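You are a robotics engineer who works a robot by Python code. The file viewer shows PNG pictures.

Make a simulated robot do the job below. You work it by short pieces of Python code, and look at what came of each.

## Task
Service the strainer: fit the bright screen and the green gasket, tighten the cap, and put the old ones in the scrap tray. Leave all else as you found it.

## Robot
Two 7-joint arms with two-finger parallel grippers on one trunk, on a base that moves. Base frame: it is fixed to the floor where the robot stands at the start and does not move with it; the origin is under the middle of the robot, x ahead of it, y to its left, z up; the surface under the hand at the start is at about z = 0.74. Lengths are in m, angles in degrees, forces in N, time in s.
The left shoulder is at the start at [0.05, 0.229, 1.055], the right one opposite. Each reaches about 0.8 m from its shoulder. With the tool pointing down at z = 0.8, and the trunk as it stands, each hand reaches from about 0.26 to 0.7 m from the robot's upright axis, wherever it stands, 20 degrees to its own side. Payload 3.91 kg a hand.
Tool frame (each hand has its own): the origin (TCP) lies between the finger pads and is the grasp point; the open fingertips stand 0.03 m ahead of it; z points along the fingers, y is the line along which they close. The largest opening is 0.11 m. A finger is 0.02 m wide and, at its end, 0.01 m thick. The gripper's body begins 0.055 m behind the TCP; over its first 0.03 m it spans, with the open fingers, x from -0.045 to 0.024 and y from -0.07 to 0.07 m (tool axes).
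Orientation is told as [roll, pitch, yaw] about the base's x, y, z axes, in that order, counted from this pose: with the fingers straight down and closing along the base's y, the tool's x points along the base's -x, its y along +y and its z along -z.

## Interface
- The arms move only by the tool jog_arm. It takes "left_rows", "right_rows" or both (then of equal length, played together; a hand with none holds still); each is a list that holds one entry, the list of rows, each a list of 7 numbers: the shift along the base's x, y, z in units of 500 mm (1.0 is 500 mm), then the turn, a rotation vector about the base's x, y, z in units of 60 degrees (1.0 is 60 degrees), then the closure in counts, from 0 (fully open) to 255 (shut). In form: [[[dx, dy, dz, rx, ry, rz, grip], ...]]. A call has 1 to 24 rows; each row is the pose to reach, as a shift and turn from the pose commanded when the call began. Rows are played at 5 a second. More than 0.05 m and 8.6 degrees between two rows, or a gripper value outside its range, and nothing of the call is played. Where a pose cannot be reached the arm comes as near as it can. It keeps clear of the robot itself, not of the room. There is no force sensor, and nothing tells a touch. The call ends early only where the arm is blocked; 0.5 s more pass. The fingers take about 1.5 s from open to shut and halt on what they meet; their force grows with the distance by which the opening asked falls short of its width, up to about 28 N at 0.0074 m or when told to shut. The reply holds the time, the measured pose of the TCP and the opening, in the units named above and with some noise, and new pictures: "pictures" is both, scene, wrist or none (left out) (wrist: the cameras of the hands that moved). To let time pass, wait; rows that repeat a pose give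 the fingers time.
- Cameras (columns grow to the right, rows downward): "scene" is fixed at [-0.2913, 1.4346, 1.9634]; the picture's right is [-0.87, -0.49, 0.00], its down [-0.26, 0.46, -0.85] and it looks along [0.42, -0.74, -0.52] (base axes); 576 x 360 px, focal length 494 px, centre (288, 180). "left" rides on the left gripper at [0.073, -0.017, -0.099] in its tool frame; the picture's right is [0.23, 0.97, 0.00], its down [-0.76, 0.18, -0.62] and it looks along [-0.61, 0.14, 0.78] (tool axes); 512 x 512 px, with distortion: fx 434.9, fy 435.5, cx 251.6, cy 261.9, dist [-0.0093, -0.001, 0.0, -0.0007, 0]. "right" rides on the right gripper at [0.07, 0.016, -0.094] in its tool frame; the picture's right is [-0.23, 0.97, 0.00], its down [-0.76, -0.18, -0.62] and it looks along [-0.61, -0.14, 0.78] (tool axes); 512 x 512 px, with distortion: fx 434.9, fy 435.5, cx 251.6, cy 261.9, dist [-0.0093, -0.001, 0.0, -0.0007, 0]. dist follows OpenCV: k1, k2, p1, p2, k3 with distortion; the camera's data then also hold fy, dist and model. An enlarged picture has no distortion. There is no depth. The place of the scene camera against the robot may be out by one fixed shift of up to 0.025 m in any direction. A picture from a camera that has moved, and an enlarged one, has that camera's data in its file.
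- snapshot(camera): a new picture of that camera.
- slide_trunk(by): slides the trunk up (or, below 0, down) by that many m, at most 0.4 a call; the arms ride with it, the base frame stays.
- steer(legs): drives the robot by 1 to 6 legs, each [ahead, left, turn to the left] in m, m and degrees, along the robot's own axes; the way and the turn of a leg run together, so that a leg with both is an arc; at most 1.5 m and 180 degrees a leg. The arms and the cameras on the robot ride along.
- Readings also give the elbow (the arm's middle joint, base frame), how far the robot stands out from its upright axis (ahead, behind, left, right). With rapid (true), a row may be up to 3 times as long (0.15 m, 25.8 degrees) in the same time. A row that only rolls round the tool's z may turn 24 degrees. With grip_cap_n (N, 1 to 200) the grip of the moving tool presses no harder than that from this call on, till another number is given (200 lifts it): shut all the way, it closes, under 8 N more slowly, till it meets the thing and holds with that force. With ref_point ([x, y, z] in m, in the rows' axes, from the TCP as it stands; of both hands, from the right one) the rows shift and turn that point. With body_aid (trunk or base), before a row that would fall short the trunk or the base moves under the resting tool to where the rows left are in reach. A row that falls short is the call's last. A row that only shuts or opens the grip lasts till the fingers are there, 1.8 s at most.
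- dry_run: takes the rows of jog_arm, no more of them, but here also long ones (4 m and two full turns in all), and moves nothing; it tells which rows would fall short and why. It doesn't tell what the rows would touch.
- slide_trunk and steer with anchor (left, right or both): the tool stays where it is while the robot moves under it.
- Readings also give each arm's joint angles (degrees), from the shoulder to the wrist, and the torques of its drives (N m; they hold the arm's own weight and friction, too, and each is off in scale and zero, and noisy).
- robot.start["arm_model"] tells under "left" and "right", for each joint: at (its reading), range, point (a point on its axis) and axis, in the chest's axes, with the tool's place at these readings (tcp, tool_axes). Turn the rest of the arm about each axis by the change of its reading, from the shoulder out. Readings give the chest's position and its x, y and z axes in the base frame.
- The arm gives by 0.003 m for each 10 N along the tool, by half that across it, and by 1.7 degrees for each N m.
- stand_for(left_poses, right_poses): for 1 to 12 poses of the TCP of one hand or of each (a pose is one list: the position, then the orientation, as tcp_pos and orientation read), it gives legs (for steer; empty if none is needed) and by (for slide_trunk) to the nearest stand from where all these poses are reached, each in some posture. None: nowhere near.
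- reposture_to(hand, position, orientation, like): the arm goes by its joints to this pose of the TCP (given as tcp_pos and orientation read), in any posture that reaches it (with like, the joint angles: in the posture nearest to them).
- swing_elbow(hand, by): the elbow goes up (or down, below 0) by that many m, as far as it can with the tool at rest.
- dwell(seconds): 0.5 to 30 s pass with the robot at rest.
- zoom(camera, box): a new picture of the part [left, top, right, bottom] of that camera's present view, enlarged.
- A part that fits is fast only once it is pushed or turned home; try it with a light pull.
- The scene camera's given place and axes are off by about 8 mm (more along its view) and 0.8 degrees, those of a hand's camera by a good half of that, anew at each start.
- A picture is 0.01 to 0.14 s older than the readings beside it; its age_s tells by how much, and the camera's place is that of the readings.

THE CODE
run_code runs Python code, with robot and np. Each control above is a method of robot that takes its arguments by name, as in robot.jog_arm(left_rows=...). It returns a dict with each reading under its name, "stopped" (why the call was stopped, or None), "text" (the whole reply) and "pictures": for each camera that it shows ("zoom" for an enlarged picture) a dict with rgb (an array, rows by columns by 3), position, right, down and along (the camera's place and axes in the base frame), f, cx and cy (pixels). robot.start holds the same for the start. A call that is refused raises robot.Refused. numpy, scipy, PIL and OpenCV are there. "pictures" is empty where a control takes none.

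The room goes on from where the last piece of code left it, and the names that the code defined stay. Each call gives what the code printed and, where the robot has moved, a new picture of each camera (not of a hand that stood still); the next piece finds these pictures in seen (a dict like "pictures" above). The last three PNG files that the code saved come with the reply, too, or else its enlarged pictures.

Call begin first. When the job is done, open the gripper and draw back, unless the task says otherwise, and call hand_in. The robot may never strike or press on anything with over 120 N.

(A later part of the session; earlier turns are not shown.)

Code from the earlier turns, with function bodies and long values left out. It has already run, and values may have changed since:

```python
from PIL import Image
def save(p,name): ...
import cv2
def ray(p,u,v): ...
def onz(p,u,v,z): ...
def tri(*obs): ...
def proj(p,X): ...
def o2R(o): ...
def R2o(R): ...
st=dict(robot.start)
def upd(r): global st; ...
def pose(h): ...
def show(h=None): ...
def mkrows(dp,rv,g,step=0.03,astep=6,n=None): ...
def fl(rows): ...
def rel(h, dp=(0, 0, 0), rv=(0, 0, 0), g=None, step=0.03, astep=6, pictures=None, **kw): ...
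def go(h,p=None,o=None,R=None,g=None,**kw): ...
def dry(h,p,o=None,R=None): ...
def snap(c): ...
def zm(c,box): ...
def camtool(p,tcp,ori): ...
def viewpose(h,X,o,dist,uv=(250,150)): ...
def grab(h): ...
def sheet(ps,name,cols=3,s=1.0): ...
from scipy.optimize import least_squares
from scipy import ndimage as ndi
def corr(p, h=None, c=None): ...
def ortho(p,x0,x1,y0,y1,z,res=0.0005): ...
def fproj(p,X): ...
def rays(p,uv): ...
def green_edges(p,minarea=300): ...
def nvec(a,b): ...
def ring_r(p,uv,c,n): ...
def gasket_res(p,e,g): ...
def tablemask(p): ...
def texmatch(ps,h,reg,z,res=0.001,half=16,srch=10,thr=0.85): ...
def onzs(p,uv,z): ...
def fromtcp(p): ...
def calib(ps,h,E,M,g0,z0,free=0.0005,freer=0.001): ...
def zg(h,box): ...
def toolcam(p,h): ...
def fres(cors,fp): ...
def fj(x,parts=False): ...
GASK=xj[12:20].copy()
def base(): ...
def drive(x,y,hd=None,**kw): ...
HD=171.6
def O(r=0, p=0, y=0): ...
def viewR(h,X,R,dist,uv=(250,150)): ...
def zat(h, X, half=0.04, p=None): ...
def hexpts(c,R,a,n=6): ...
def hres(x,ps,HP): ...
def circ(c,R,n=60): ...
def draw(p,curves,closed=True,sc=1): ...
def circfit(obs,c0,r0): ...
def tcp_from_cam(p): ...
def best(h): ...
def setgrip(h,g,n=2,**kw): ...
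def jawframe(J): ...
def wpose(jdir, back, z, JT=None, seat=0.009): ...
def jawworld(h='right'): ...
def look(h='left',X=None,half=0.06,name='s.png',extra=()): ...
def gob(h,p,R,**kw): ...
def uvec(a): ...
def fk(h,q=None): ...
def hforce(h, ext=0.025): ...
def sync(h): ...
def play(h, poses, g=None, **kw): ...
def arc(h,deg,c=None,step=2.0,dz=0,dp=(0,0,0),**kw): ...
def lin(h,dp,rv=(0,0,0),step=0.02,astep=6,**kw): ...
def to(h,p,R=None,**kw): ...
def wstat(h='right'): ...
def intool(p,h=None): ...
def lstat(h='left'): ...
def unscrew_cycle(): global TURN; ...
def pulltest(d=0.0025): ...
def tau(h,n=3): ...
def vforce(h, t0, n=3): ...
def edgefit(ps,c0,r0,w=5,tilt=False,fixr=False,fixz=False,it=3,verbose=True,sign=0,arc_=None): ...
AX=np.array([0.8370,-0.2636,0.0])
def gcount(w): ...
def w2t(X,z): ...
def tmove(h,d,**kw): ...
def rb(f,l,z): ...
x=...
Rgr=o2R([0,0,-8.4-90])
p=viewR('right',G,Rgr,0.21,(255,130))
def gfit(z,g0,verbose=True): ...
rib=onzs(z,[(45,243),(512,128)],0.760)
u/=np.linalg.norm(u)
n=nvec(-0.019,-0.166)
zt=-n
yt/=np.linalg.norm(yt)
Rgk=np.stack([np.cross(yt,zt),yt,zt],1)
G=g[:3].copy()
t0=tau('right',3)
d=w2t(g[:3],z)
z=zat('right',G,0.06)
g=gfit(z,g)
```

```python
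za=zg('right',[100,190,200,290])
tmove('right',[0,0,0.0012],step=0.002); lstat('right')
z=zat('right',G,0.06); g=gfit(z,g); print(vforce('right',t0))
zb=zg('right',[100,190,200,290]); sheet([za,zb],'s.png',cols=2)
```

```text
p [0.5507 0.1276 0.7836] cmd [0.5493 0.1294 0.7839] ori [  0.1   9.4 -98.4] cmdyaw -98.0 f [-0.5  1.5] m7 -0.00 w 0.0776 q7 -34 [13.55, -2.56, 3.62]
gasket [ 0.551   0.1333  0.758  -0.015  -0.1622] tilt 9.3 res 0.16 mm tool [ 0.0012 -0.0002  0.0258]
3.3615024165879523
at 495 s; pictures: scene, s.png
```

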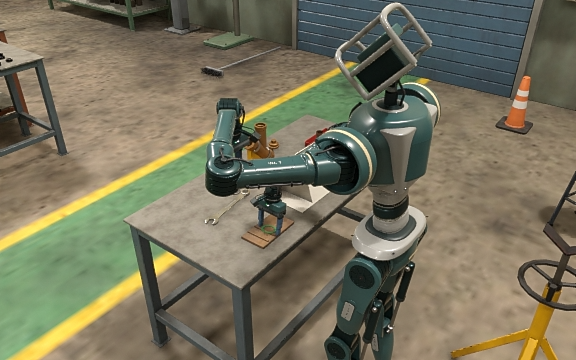

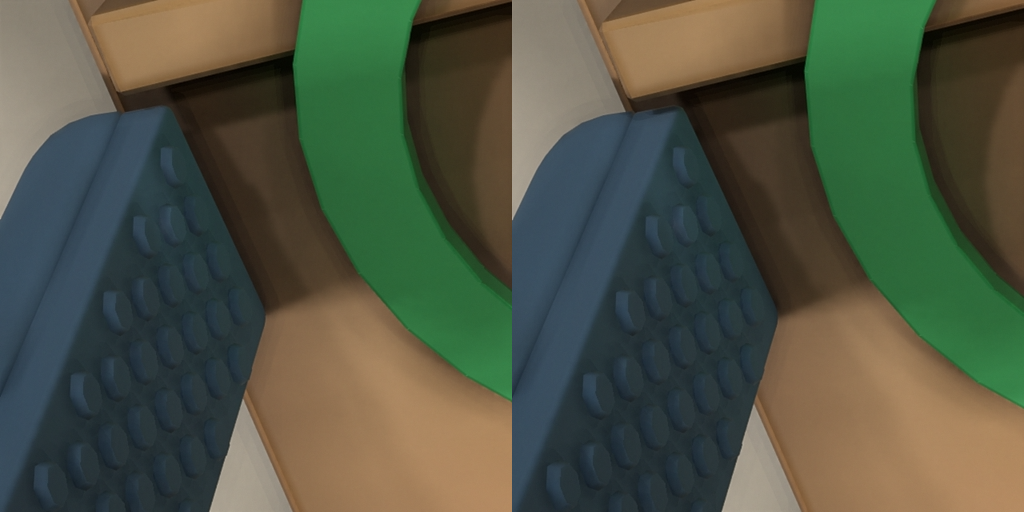

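```python
tmove('right',[0,0,-0.0009])
setgrip('right',255,5,grip_cap_n=12); lstat('right')
z=zat('right',G,0.06); g=gfit(z,g)
lin('right',[0,-0.001,0.02],step=0.004); lstat('right')
z=zat('right',G+[0,0,0.02],0.06); g=gfit(z,g+[0,0,0.02,0,0])
```

```text
p [0.5514 0.1289 0.7842] cmd [0.5493 0.1293 0.7848] ori [  0.1   9.5 -98.4] cmdyaw -98.0 f [0.3 0.9] m7 -0.03 w 0.0593 q7 -34 [15.0, -2.06, 3.83]
Traceback (most recent call last):
  File "code89", line 3, in <module>
    z=zat('right',G,0.06); g=gfit(z,g)
                             ~~~~^^^^^
  File "code85", line 11, in gfit
    s=least_squares(f,g0[:5],loss='soft_l1',x_scale=[.001]*3+[.02]*2)
  File "code85", line 10, in f
    def f(y): return gasket_res(z,e,np.r_[y,GASK[5:7],0.0015])/0.0001
                     ~~~~~~~~~~^^^^^^^^^^^^^^^^^^^^^^^^^^^^^^^
  File "code13", line 33, in gasket_res
    ro=np.minimum(ring_r(p,e[0],c,n),ring_r(p,e[0],c-n*th,n))-Ro
                           ~^^^
TypeError: 'NoneType' object is not subscriptable
at 498 s; pictures: scene, right, 934_zoom.png
```

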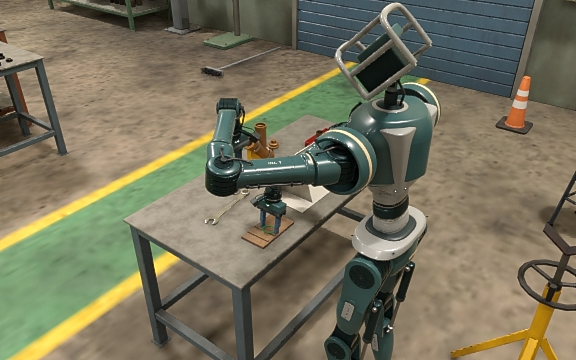

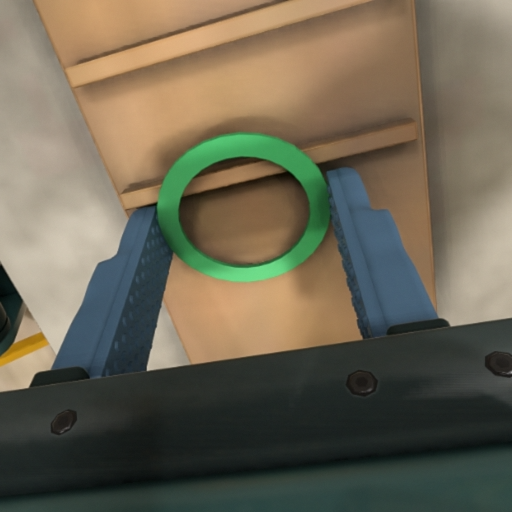

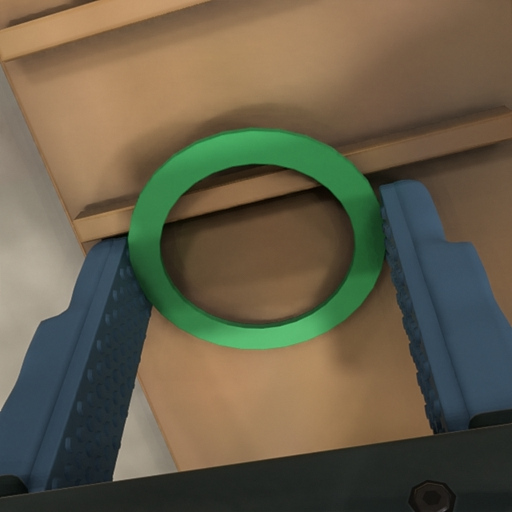

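```python
def green_edges(p,minarea=300):
    im=cv2.GaussianBlur(p['rgb'].astype(np.float32),(0,0),0.6); g=(im[...,1]-np.maximum(im[...,0],im[...,2]))/(im[...,1]+15)
    m=g>0.12
    lab,n=ndi.label(m); best_=None
    for i in range(1,n+1):
        mm=lab==i
        if mm.sum()<minarea: continue
        hole=ndi.binary_fill_holes(mm)&~mm
        if hole.sum()>mm.sum()*0.3: best_=(mm,hole)
    if best_ is None: return None
    mm,hole=best_; cy,cx=ndi.center_of_mass(hole); out=[];inn=[]
    rr=np.arange(0,np.sqrt((mm.sum()+hole.sum())/np.pi)*1.8,0.1)
    for a in np.arange(0,360,6):
        xs=cx+rr*np.cos(np.radians(a)); ys=cy+rr*np.sin(np.radians(a))
        v=ndi.map_coordinates(g,[ys,xs],order=1); ins=ndi.map_coordinates(mm.astype(float),[ys,xs],order=1)>0.5
        if not ins.any(): continue
        i0,i1=np.where(ins)[0][[0,-1]]; top=np.median(v[i0:i1+1])
        if i1+40>=len(rr) or i0<40: continue
        for lst,ie,sg in((inn,i0,-1),(out,i1,1)):
            th=(top+v[ie+sg*35])/2; j=(i0+i1)//2
            while 0<j<len(rr)-1 and v[j]>th: j+=sg
            lst.append((xs[j],ys[j]))
    return np.array(out),np.array(inn)
g=gfit(z,g)
lin('right',[0,-0.001,0.02],step=0.004); lstat('right')
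z=zat('right',G+[0,0,0.02],0.06); g=gfit(z,g+[0,0,0.02,0,0])
```

```text
gasket [ 0.5521  0.1339  0.76    0.0003 -0.188 ] tilt 10.6 res 0.15 mm tool [ 0.0008 -0.0001  0.0249]
p [0.5501 0.1286 0.803 ] cmd [0.5493 0.1283 0.8048] ori [  0.1   9.5 -98.4] cmdyaw -98.0 f [-0.6  1.1] m7 0.01 w 0.0593 q7 -31 [15.31, -1.58, 4.39]
gasket [ 0.5514  0.1341  0.7797  0.0055 -0.1839] tilt 10.4 res 0.08 mm tool [ 0.0008 -0.0001  0.025 ]
at 499 s; pictures: scene, right, 939_zoom.png
```

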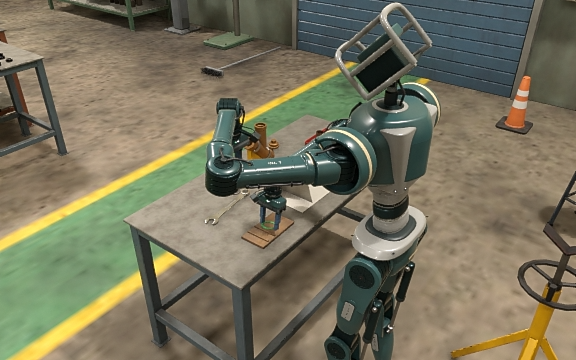

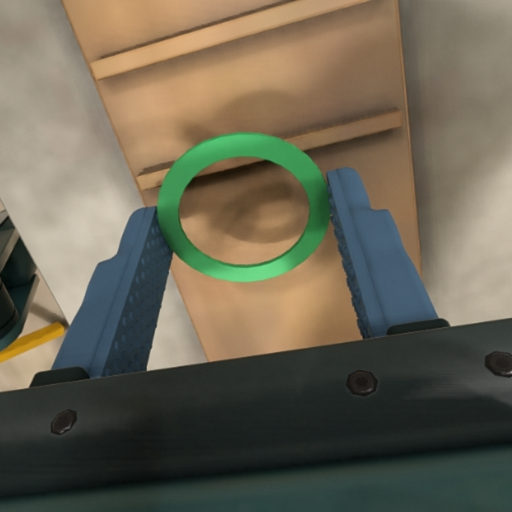

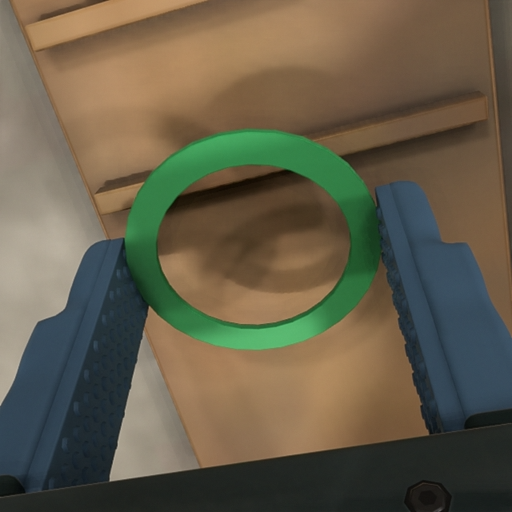

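```python
GT=w2t(g[:3],z); gas_ref=grab('right')
to('right',[0.52,0.10,0.98],o2R([0,0,-98]),step=0.02); to('right',[0.48,0.06,1.17],step=0.025)
to('right',rb(0.42,-0.2,1.17),o2R([0,0,-8.4-30]),step=0.025); show()
r=drive(0.10,0.86); sheet([grab('left'),grab('right')],'s.png',cols=2); print(st['left_width'],st['right_width'])
```

```text
left [0.5353 0.3561 1.1686] [-0.2, -0.1, -8.4] w 0.036 q [97.0, 59.1, -84.9, 112.1, -82.3, 98.7, -126.7] el [0.3775, 0.609, 1.3113]
right [ 0.4773 -0.0931  1.1686] [0.5, -0.1, -38.7] w 0.0593 q [91.1, 49.0, -77.8, 111.6, -84.5, 101.4, -86.1] el [0.2895, -0.3247, 1.2928]
base [0.0995, 0.8459, -7.1] [0.468, 0.295, 0.548, 0.515]
0.036 0.0593
at 512 s; pictures: scene, right, left, s.png
```

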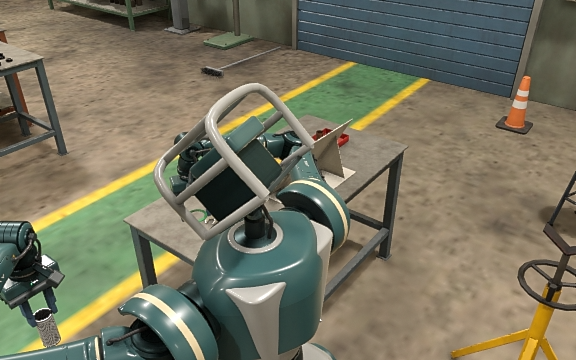

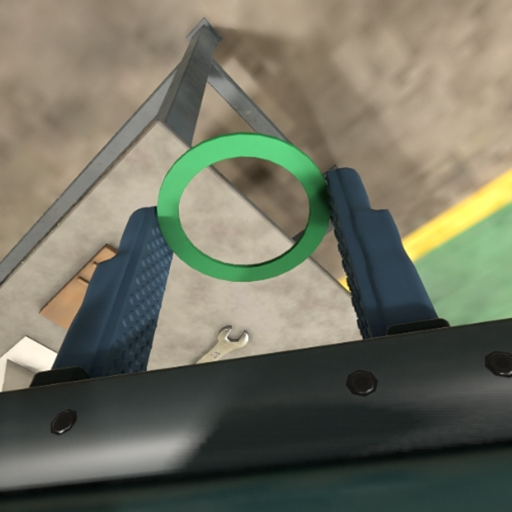

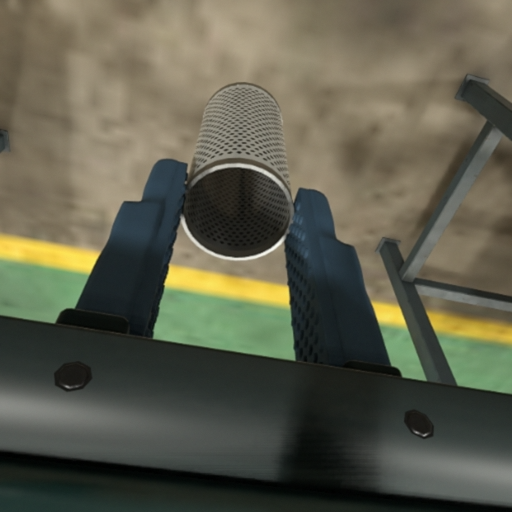

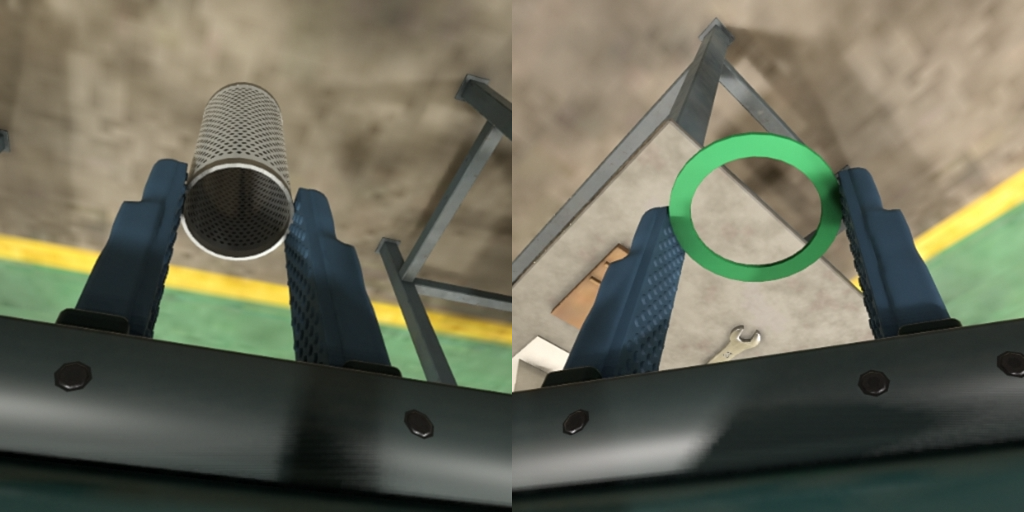

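```python
r=drive(0.95,0.85); r=drive(1.74,0.80); r=drive(1.72,-0.39)
r=upd(robot.steer(legs=[[0,0,float(-((base()[2]-171.6)%360))if (base()[2]-171.6)%360<=180 else float((171.6-base()[2])%360)]])); print(base())
r=drive(1.45,-0.355,HD); r=drive(1.337,-0.338,HD); show()
```

```text
base [0.9324, 0.8472, -8.3] [0.468, 0.295, 0.549, 0.514]
base [1.7167, 0.8023, -7.1] [0.468, 0.295, 0.549, 0.515]
base [1.7304, -0.4061, -5.7] [0.468, 0.295, 0.548, 0.515]
[  1.7329  -0.4028 172.9   ]
base [1.4447, -0.3572, 172.1] [0.468, 0.295, 0.548, 0.515]
base [1.3389, -0.3377, 171.8] [0.467, 0.295, 0.549, 0.515]
left [ 0.8905 -0.5331  1.1692] [-0.2, -0.1, 171.2] w 0.0357 q [97.0, 59.1, -84.9, 112.1, -82.3, 98.7, -126.7] el [1.0444, -0.785, 1.3105]
right [ 0.954  -0.084   1.1686] [0.4, 0.0, 140.7] w 0.0594 q [91.2, 48.9, -77.8, 111.6, -84.5, 101.4, -85.8] el [1.1384, 0.1434, 1.2934]
at 544 s; pictures: scene, right, left
```

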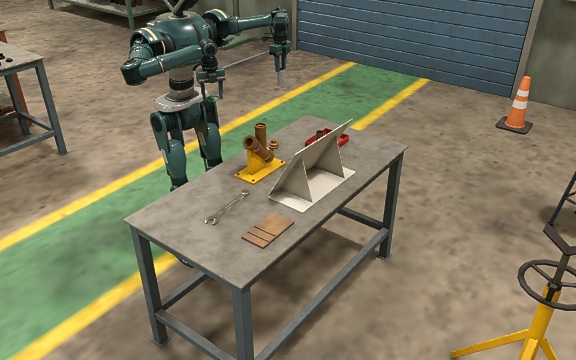

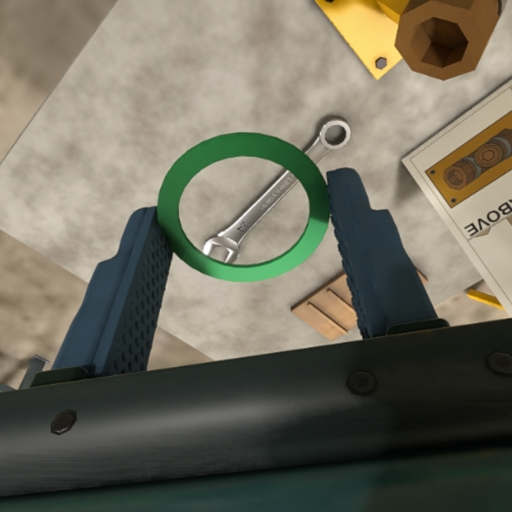

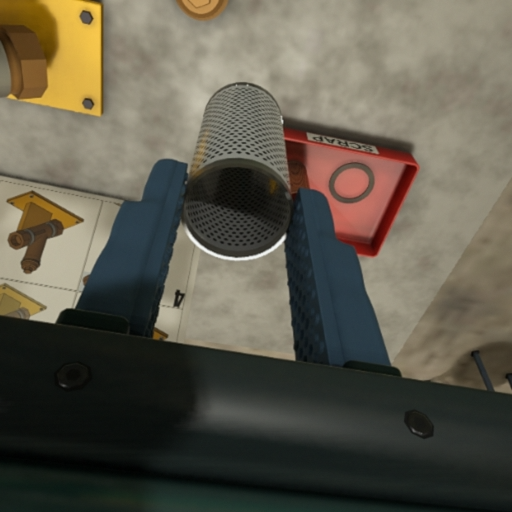

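```python
sync('left'); sync('right')
RR2=O(0,-35,45); PR2=viewR('right',AX+[0,0,0.99],RR2,0.37,(260,65)); print(PR2,dry('right',PR2,R=RR2)[:100])
to('right',PR2,RR2,step=0.03); sync('right')
to('left',AX+[0,0,1.15],O(0,0,90),step=0.03,astep=8); sync('left')
to('left',AX+[0,0,1.105],O(0,0,90),step=0.015); lstat()
z=zat('left',AX+[0,0,0.99],0.05)
xs=edgefit([z],AX+[0,0,0.975],0.0277,w=10,fixr=True); print('seat in tool',w2t(xs[:3],z))
zr=zat('right',AX+[0,0,0.99],0.05)
sheet([draw(z,[circ(xs[:3],xs[3])],sc=1.5),draw(zr,[circ(xs[:3],xs[3])],sc=1.5)],'s.png',cols=2)
```

```text
[ 0.9691 -0.1605  1.1952] every row is in reach
p [ 0.8376 -0.2637  1.1051] cmd [ 0.837  -0.2636  1.105 ] ori [  0.1   0.1 -98.3] cmdyaw -98.4 f [0.4 0.4] m7 -0.26 w 0.0357 q7 -26 [13.38, -0.63, 6.43]
[ 0.8371 -0.2659  0.9738  0.0277  0.      0.    ] n 64 med px 0.39
seat in tool [-0.0009 -0.0004  0.131 ]
at 552 s; pictures: scene, right, left, s.png
```

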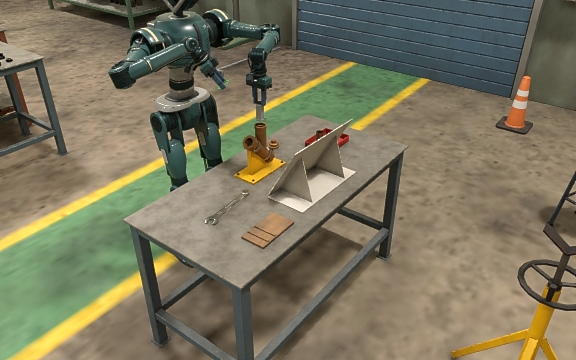

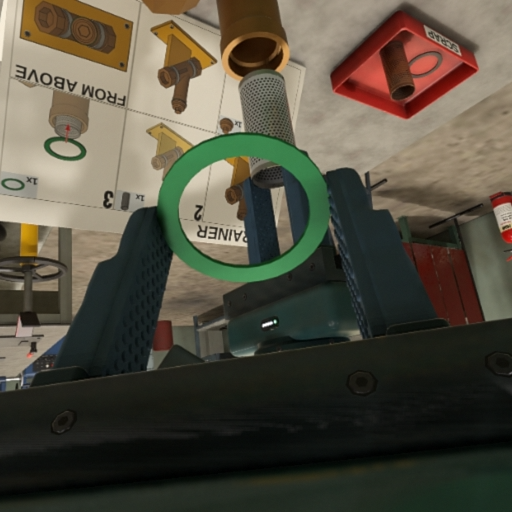

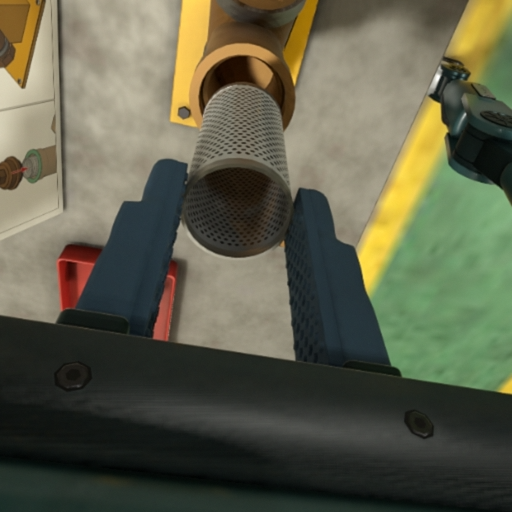

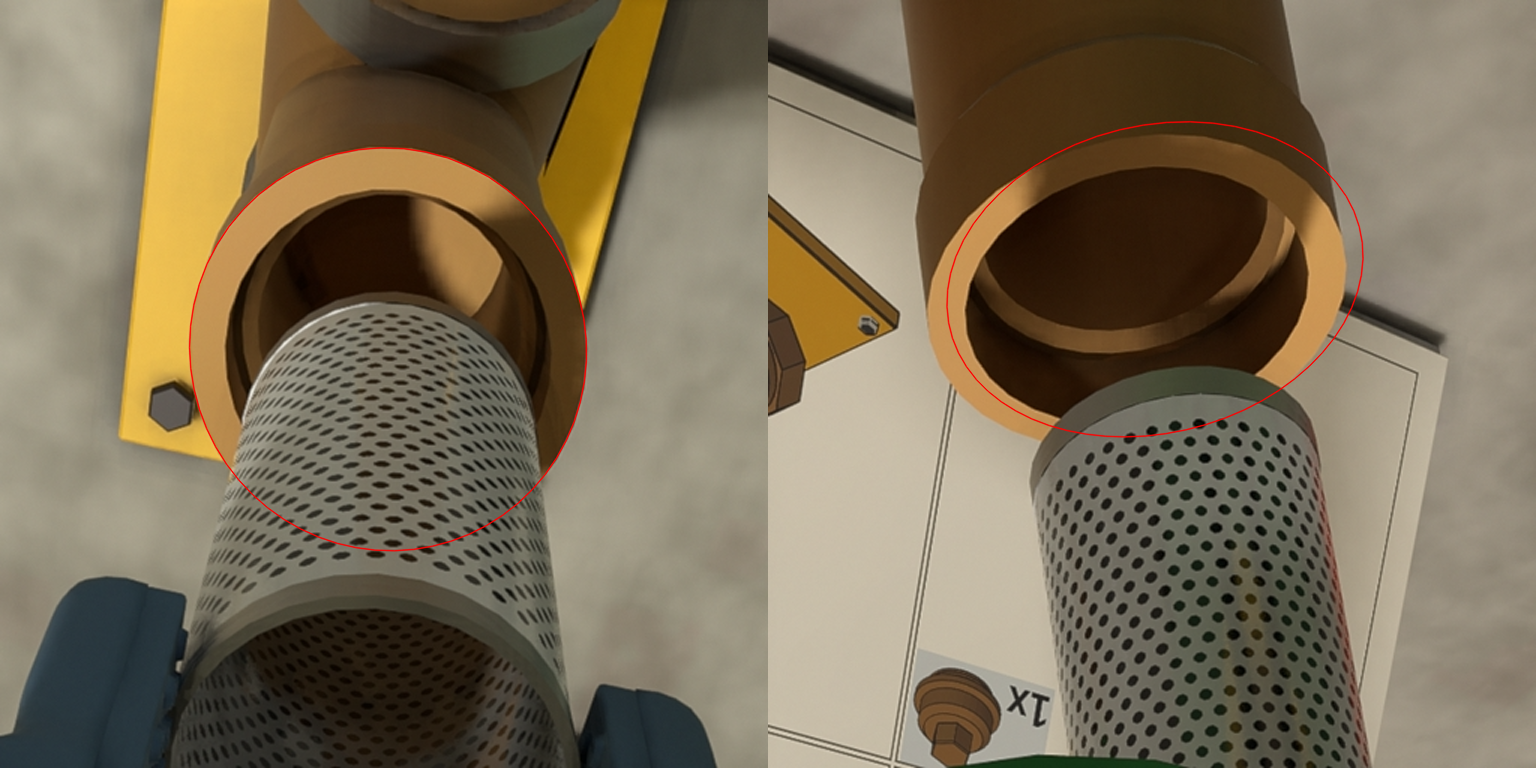

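```python
zt_=intool(z)
b=onzs(zt_,np.array([(390,292),(300,322),(480,325),(250,390),(530,395)])/1.5,0.0214+0.081)
s=least_squares(lambda c:np.linalg.norm(b[:,:2]-c,axis=1)-0.0184,[0,0.]); print('screen bottom in tool',s.x,s.fun)
t0=tau('left',3)
tmove('left',[0,0,0.030],step=0.008); lstat(); print(vforce('left',t0))
z=zat('left',AX+[0,0,0.985],0.045)
xs=edgefit([z],xs[:3],0.0277,w=10,fixr=True); print('seat in tool',w2t(xs[:3],z))
zr=zat('right',AX+[0,0,0.98],0.045)
sheet([draw(z,[circ(xs[:3],xs[3])],sc=1.5),draw(zr,[],sc=1.5)],'s.png',cols=2)
```

```text
screen bottom in tool [-0.0012  0.0004] [ 0.     -0.0001 -0.0001  0.0001  0.0001]
p [ 0.8381 -0.2648  1.0745] cmd [ 0.837  -0.2636  1.075 ] ori [  0.1   0.1 -98.3] cmdyaw -98.4 f [0.4 0.1] m7 -0.18 w 0.0357 q7 -26 [14.53, -0.4, 6.07]
-0.681782661956759
[ 0.8375 -0.2645  0.9734  0.0277  0.      0.    ] n 68 med px 0.29
seat in tool [ 0.0007 -0.0009  0.101 ]
at 555 s; pictures: scene, left, s.png
```

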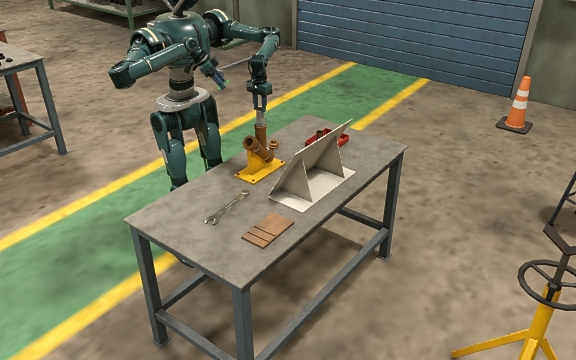

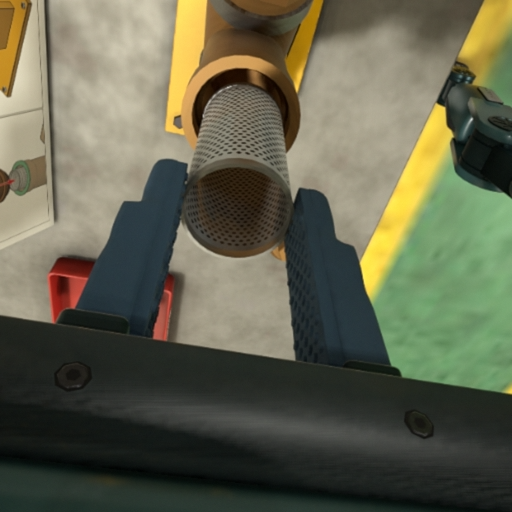

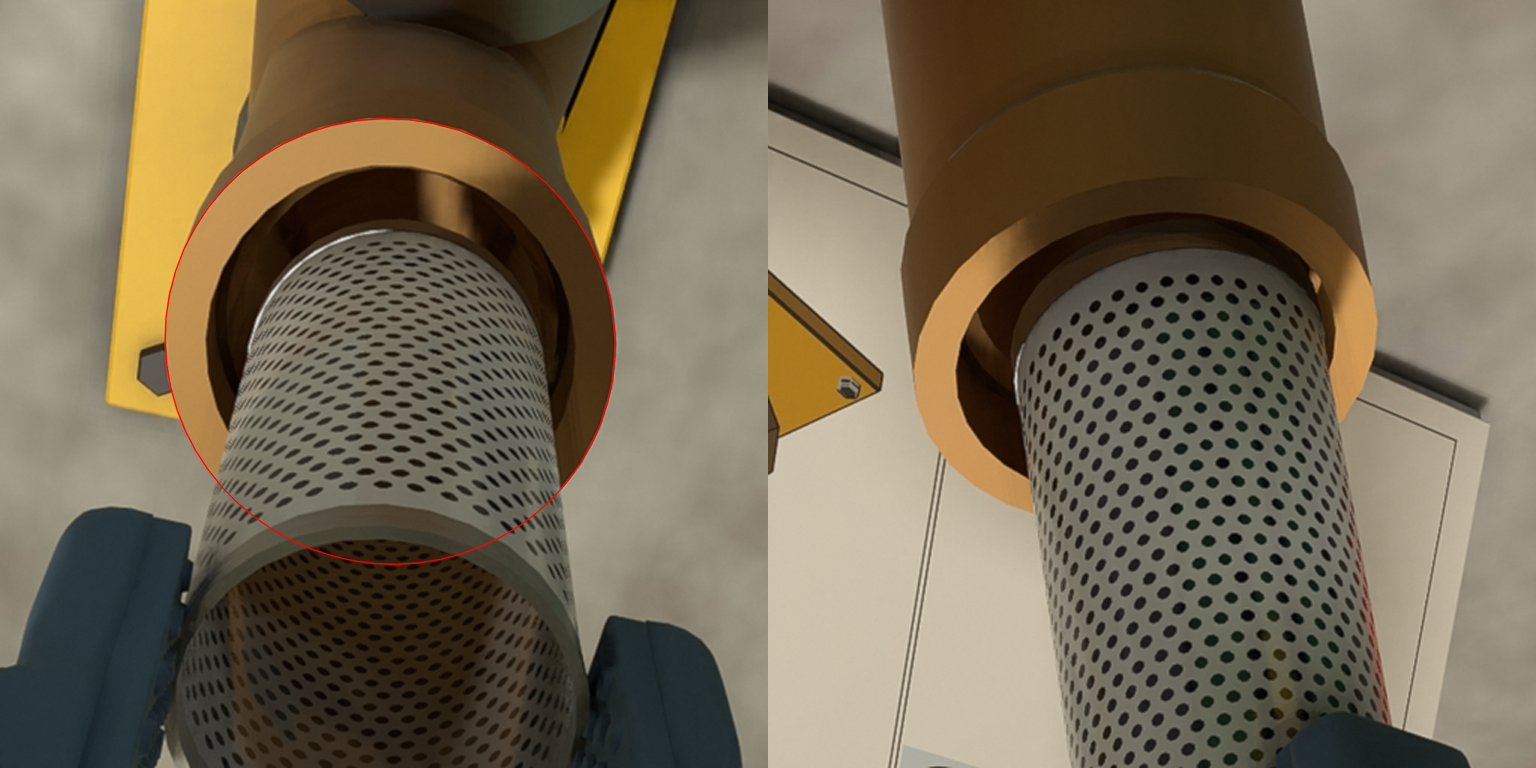

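```python
SB=np.array([-0.0012,0.0004])
tmove('left',[0.0018,-0.0012,0.006],step=0.003)
z=zat('left',AX+[0,0,0.985],0.045); xs=edgefit([z],xs[:3],0.0277,w=10,fixr=True); d=w2t(xs[:3],z); print('seat in tool',d,'err',d[:2]-SB)
e=d[:2]-SB
if np.linalg.norm(e)>0.0006: tmove('left',[*(e*0.8),0])
for i in range(5):
    tmove('left',[0,0,0.003],step=0.0015); f=vforce('left',t0,2); print(best('left')[0],'down force %.1f'%f)
    if f>4: break
z=zat('left',AX+[0,0,0.985],0.045); xs=edgefit([z],xs[:3],0.0277,w=10,fixr=True); d=w2t(xs[:3],z); print('seat in tool',d,'err',d[:2]-SB)
zr=zat('right',AX+[0,0,0.98],0.045)
sheet([draw(z,[circ(xs[:3],xs[3])],sc=1.5),draw(zr,[],sc=1.5)],'s.png',cols=2)
```

```text
[ 0.8368 -0.2642  0.9734  0.0277  0.      0.    ] n 66 med px 0.29
seat in tool [-0.0016  0.0011  0.0951] err [-0.0004  0.0007]
[ 0.8352 -0.2643  1.066 ] down force 0.2
[ 0.8365 -0.2637  1.0625] down force -0.2
[ 0.8368 -0.264   1.0596] down force -0.1
[ 0.8358 -0.2633  1.0566] down force -0.9
[ 0.8366 -0.2628  1.0534] down force 0.1
[ 0.837  -0.2642  0.9741  0.0277  0.      0.    ] n 65 med px 0.30
seat in tool [-0.0008  0.001   0.0796] err [0.0004 0.0006]
at 562 s; pictures: scene, left, s.png
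```

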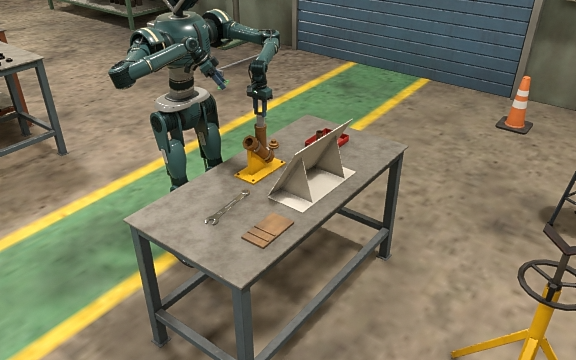

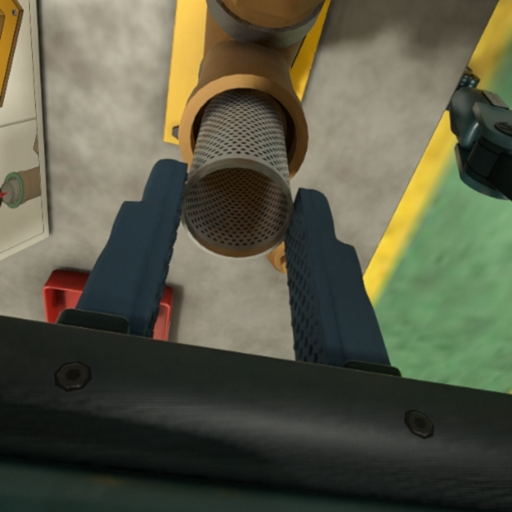

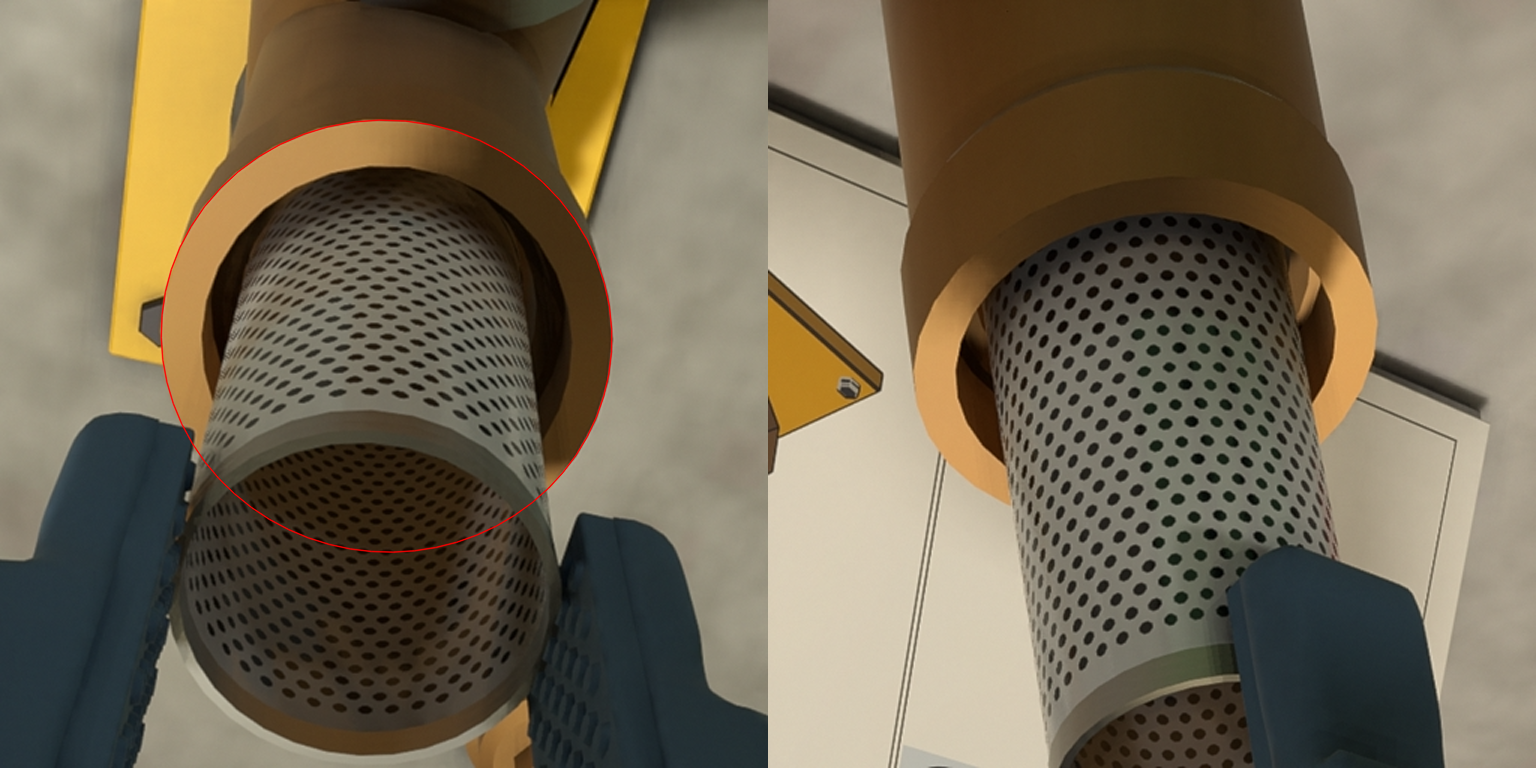

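```python
def seat(h='left',verbose=False):
    global xs
    z=zat(h,AX+[0,0,0.98],0.045); xs=edgefit([z],AX+[0,0,0.9745],0.0277,w=14,fixr=True,verbose=verbose,it=4); return w2t(xs[:3],z),z
tmove('left',[0.0003,0.0006,0.019],step=0.005); print(vforce('left',t0,2)); d,z=seat(); print(d)
tmove('left',[(d[0]+0.0011)*0.7,(d[1]+0.0)*0.7,0.019],step=0.005); print(vforce('left',t0,2)); d,z=seat(); print(d)
tmove('left',[(d[0]+0.0011)*0.7,(d[1]+0.0002)*0.7,0.002])
for i in range(8):
    tmove('left',[0,0,0.0012]); f=vforce('left',t0,2); print(best('left')[0],'down force %.1f'%f)
    if f>3.5: break
d,z=seat(); print(d); zr=zat('right',AX+[0,0,0.98],0.045)
sheet([draw(z,[circ(xs[:3],xs[3])],sc=1.5),draw(zr,[],sc=1.5)],'s.png',cols=2)
```

```text
0.009518291685973726
[-0.002  -0.0003  0.0597]
-1.0828595745630865
[-0.0006  0.0008  0.0425]
[ 0.8367 -0.2643  1.0127] down force 0.5
[ 0.8375 -0.263   1.0116] down force -0.3
[ 0.8375 -0.2634  1.0105] down force -0.0
[ 0.8375 -0.2631  1.0104] down force 3.7
[-0.0005  0.0003  0.0366]
at 570 s; pictures: scene, left, s.png
```

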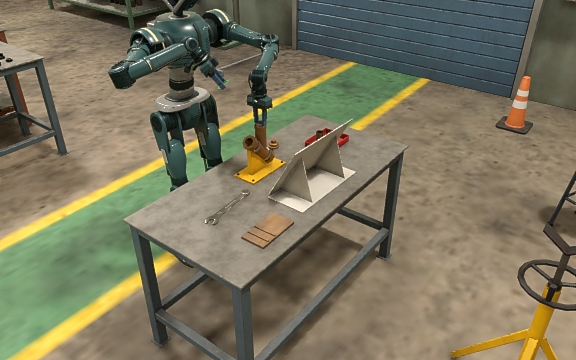

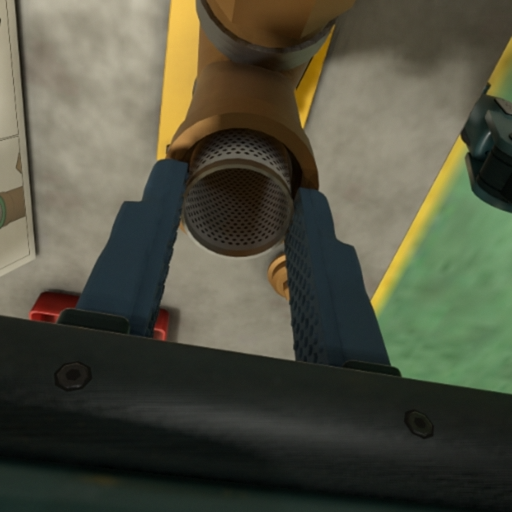

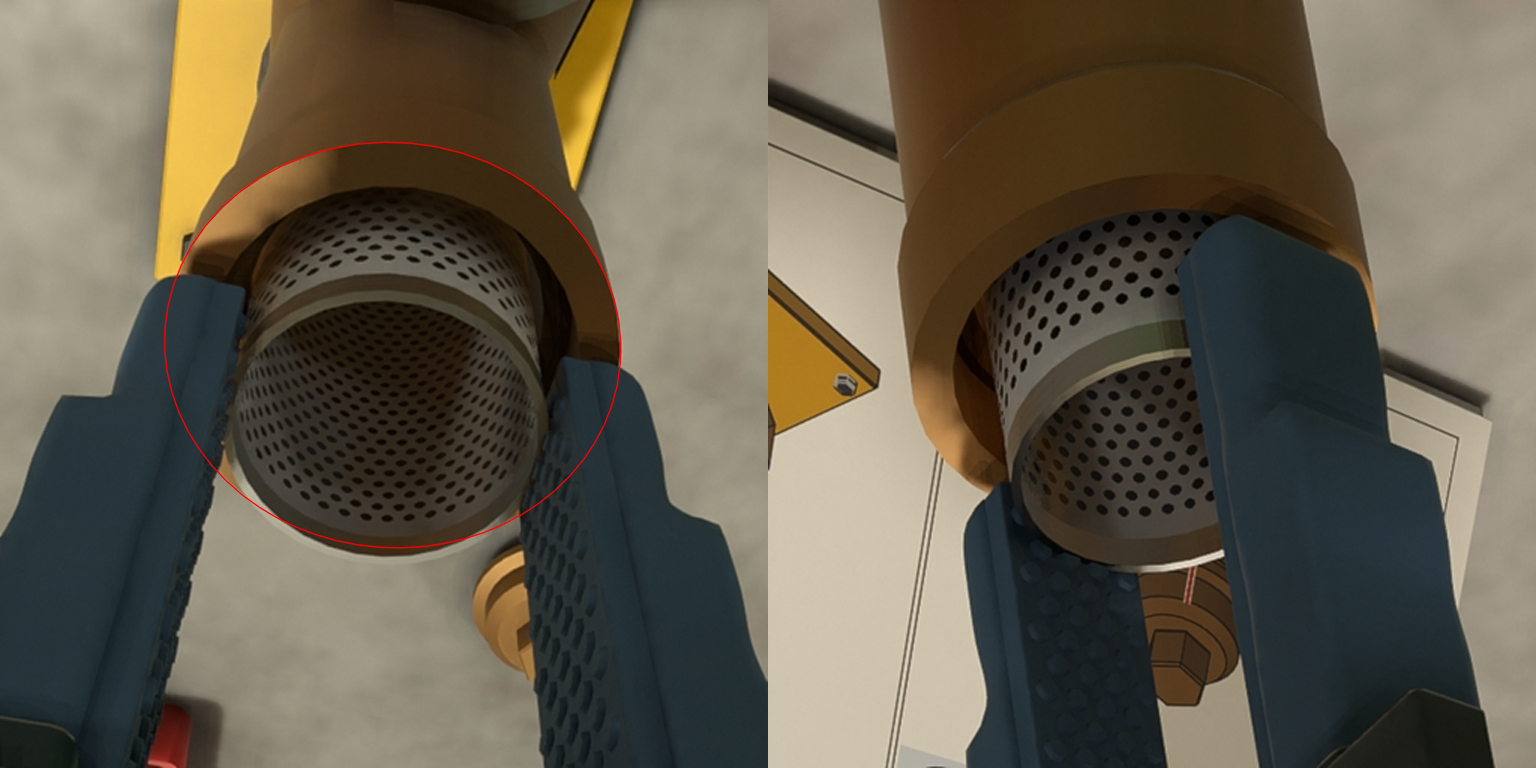

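```python
tmove('left',[0,0,-0.0007]); setgrip('left',gcount(0.055),3); upd(robot.dwell(seconds=0.5))
lin('left',[0,0,0.05],step=0.01,g=0)
R=O(0,15,-10); p=viewR('left',AX+[0,0,0.98],R,0.23,(250,160)); to('left',p,R,astep=8); sync('left')
z=zat('left',AX+[0,0,0.98],0.036)
xs=edgefit([z],AX+[0,0,0.9745],0.0277,w=12,fixr=True,it=4); xt=edgefit([z],xs[:3]+[0,0,0.015],0.0184,w=8,fixr=True,sign=-1)
print('screen top - seat',xt[:3]-xs[:3])
ia=draw(z,[circ(xs[:3],xs[3]),circ(xt[:3],xt[3])],sc=1.5)
RL4=O(0,-35,-45); PL4=viewR('left',AX+[0,0,0.985],RL4,0.36,(250,130)); print(PL4,dry('left',PL4,R=RL4)[:100])
to('left',PL4,RL4,step=0.03); sync('left'); show('left')
sheet([ia,draw(zat('left',AX+[0,0,0.98],0.04),[],sc=1.5)],'s.png',cols=2)
```

```text
[ 0.8364 -0.2647  0.9746  0.0277  0.      0.    ] n 72 med px 0.26
[ 0.8368 -0.2643  0.9914  0.0184  0.      0.    ] n 66 med px 0.23
screen top - seat [0.0004 0.0004 0.0167]
[ 0.9542 -0.4021  1.1464] every row is in reach
left [ 0.9549 -0.4008  1.1453] [-0.1, -34.9, 126.7] w 0.1098 q [87.3, 59.6, -83.0, 140.0, -108.5, 65.9, -140.7] el [1.0485, -0.7894, 1.279]
at 579 s; pictures: scene, left, s.png
```

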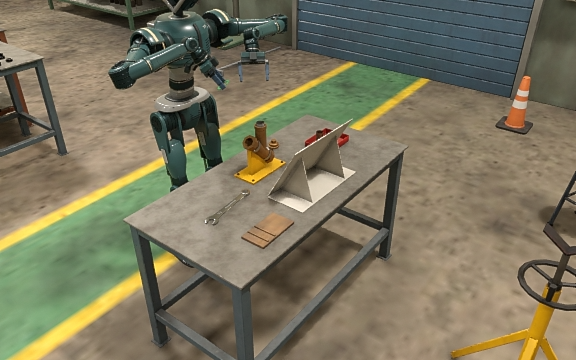

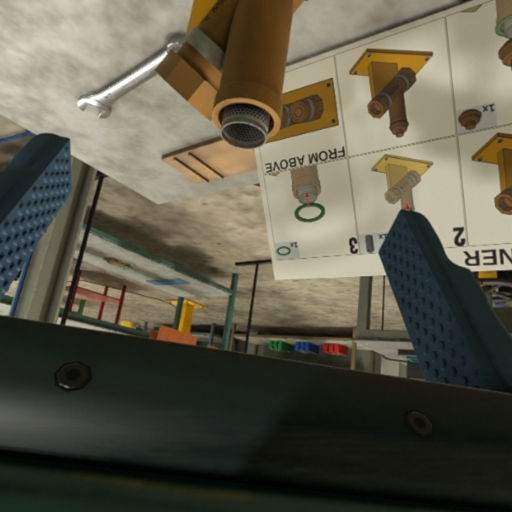

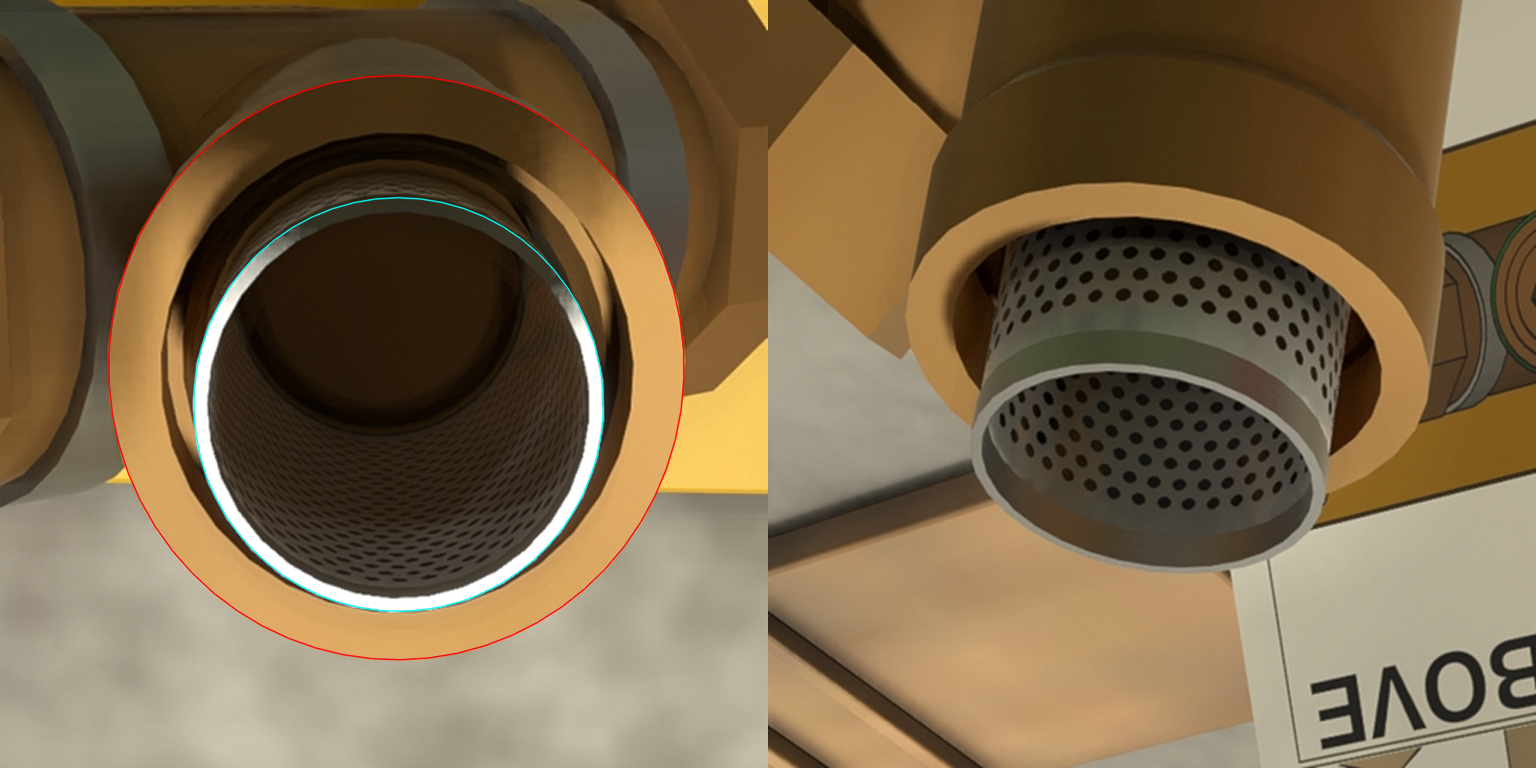

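```python
z2=zat('left',AX+[0,0,0.98],0.04)
xs2=edgefit([z2],xs[:3],0.0277,w=14,fixr=True,fixz=True,it=4)
s=least_squares(lambda h:np.linalg.norm(onzs(z2,np.array([(1140-768,363),(972-768,445),(1330-768,480),(1185-768,574)])/1.5,xs2[2]+h[0])[:,:2]-xs2[:2]-[0.0004,0.0004],axis=1)-0.0184,[0.015]); print('proud',s.x,s.fun)
Rgp=O(0,0,10); print(dry('right',AX+[0,0,1.0],R=Rgp))
to('right',AX+[0.03,0.05,1.12],Rgp,step=0.025); to('right',AX+[0,0,1.06],Rgp,step=0.02); sync('right')
to('right',AX+[0,0,1.035],Rgp,step=0.01); lstat('right')
z=zat('right',AX+[0,0,0.995],0.05); g=gfit(z,np.r_[AX+[0,0,1.01],0,0])
xt=edgefit([z],AX+[0,0,0.99],0.0184,w=14,fixr=True,sign=-1,it=4); print('screen top in tool',w2t(xt[:3],z))
sheet([draw(z,[circ(xt[:3],xt[3])],sc=1.5),draw(zat('left',AX+[0,0,0.99],0.05),[],sc=1.5)],'s.png',cols=2)
```

```text
[ 0.8355 -0.2626  0.9746  0.0277  0.      0.    ] n 66 med px 0.51
proud [0.0142] [ 0.0005 -0.0005  0.0014  0.0007]
every row is in reach
p [ 0.8372 -0.2634  1.0357] cmd [ 0.837  -0.2636  1.035 ] ori [   0.1   -0.1 -178.6] cmdyaw -178.4 f [-0.6 -0.3] m7 -0.08 w 0.0594 q7 -126 [16.88, -0.41, 5.77]
gasket [ 0.8389 -0.2631  1.0117 -0.0121 -0.0326] tilt 2.0 res 0.10 mm tool [ 0.001  -0.0001  0.0247]
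[ 0.8375 -0.2621  0.9896  0.0184  0.      0.    ] n 29 med px 1.03
screen top in tool [-0.0003 -0.0012  0.0468]
at 584 s; pictures: scene, right, s.png
```

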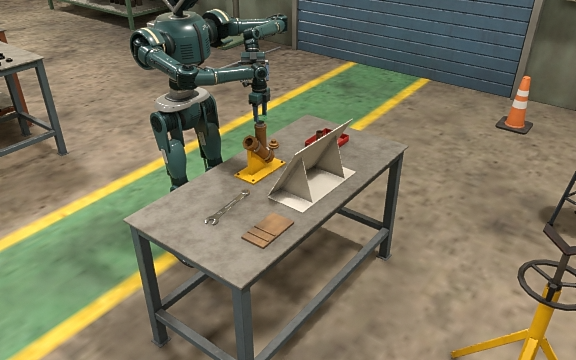

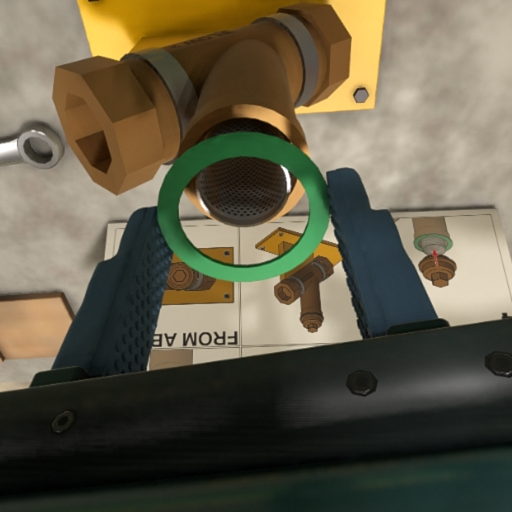

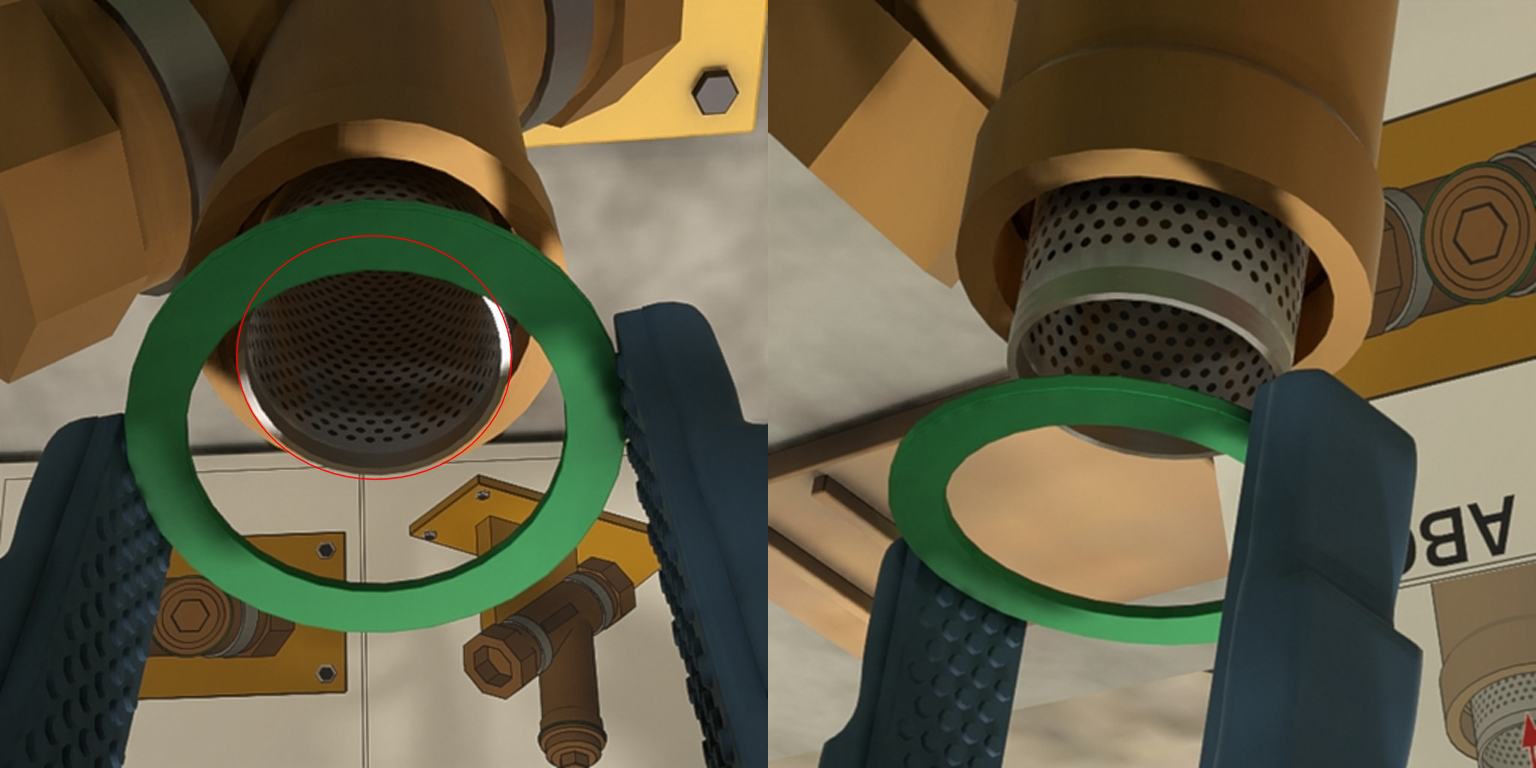

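```python
t0=tau('right',3)
tmove('right',[-0.0008,-0.0008,0.028],step=0.005); lstat('right'); print(vforce('right',t0,2))
z=zat('right',AX+[0,0,0.985],0.05)
xt=edgefit([z],AX+[0,0,0.989],0.0184,w=12,fixr=True,it=4); print('screen top in tool',w2t(xt[:3],z))
zl=zat('left',AX+[0,0,0.98],0.045)
sheet([draw(z,[circ(xt[:3],xt[3])],sc=1.5),draw(zl,[],sc=1.5)],'s.png',cols=2)
```

```text
p [ 0.8378 -0.2615  1.0067] cmd [ 0.8362 -0.2628  1.007 ] ori [   0.1   -0.1 -178.6] cmdyaw -178.4 f [-0.5 -0.2] m7 -0.00 w 0.0594 q7 -127 [16.64, -1.01, 5.59]
0.3012753996249028
[ 0.8392 -0.2625  0.9908  0.0184  0.      0.    ] n 69 med px 1.03
screen top in tool [0.0024 0.0008 0.0165]
at 587 s; pictures: scene, right, s.png
```

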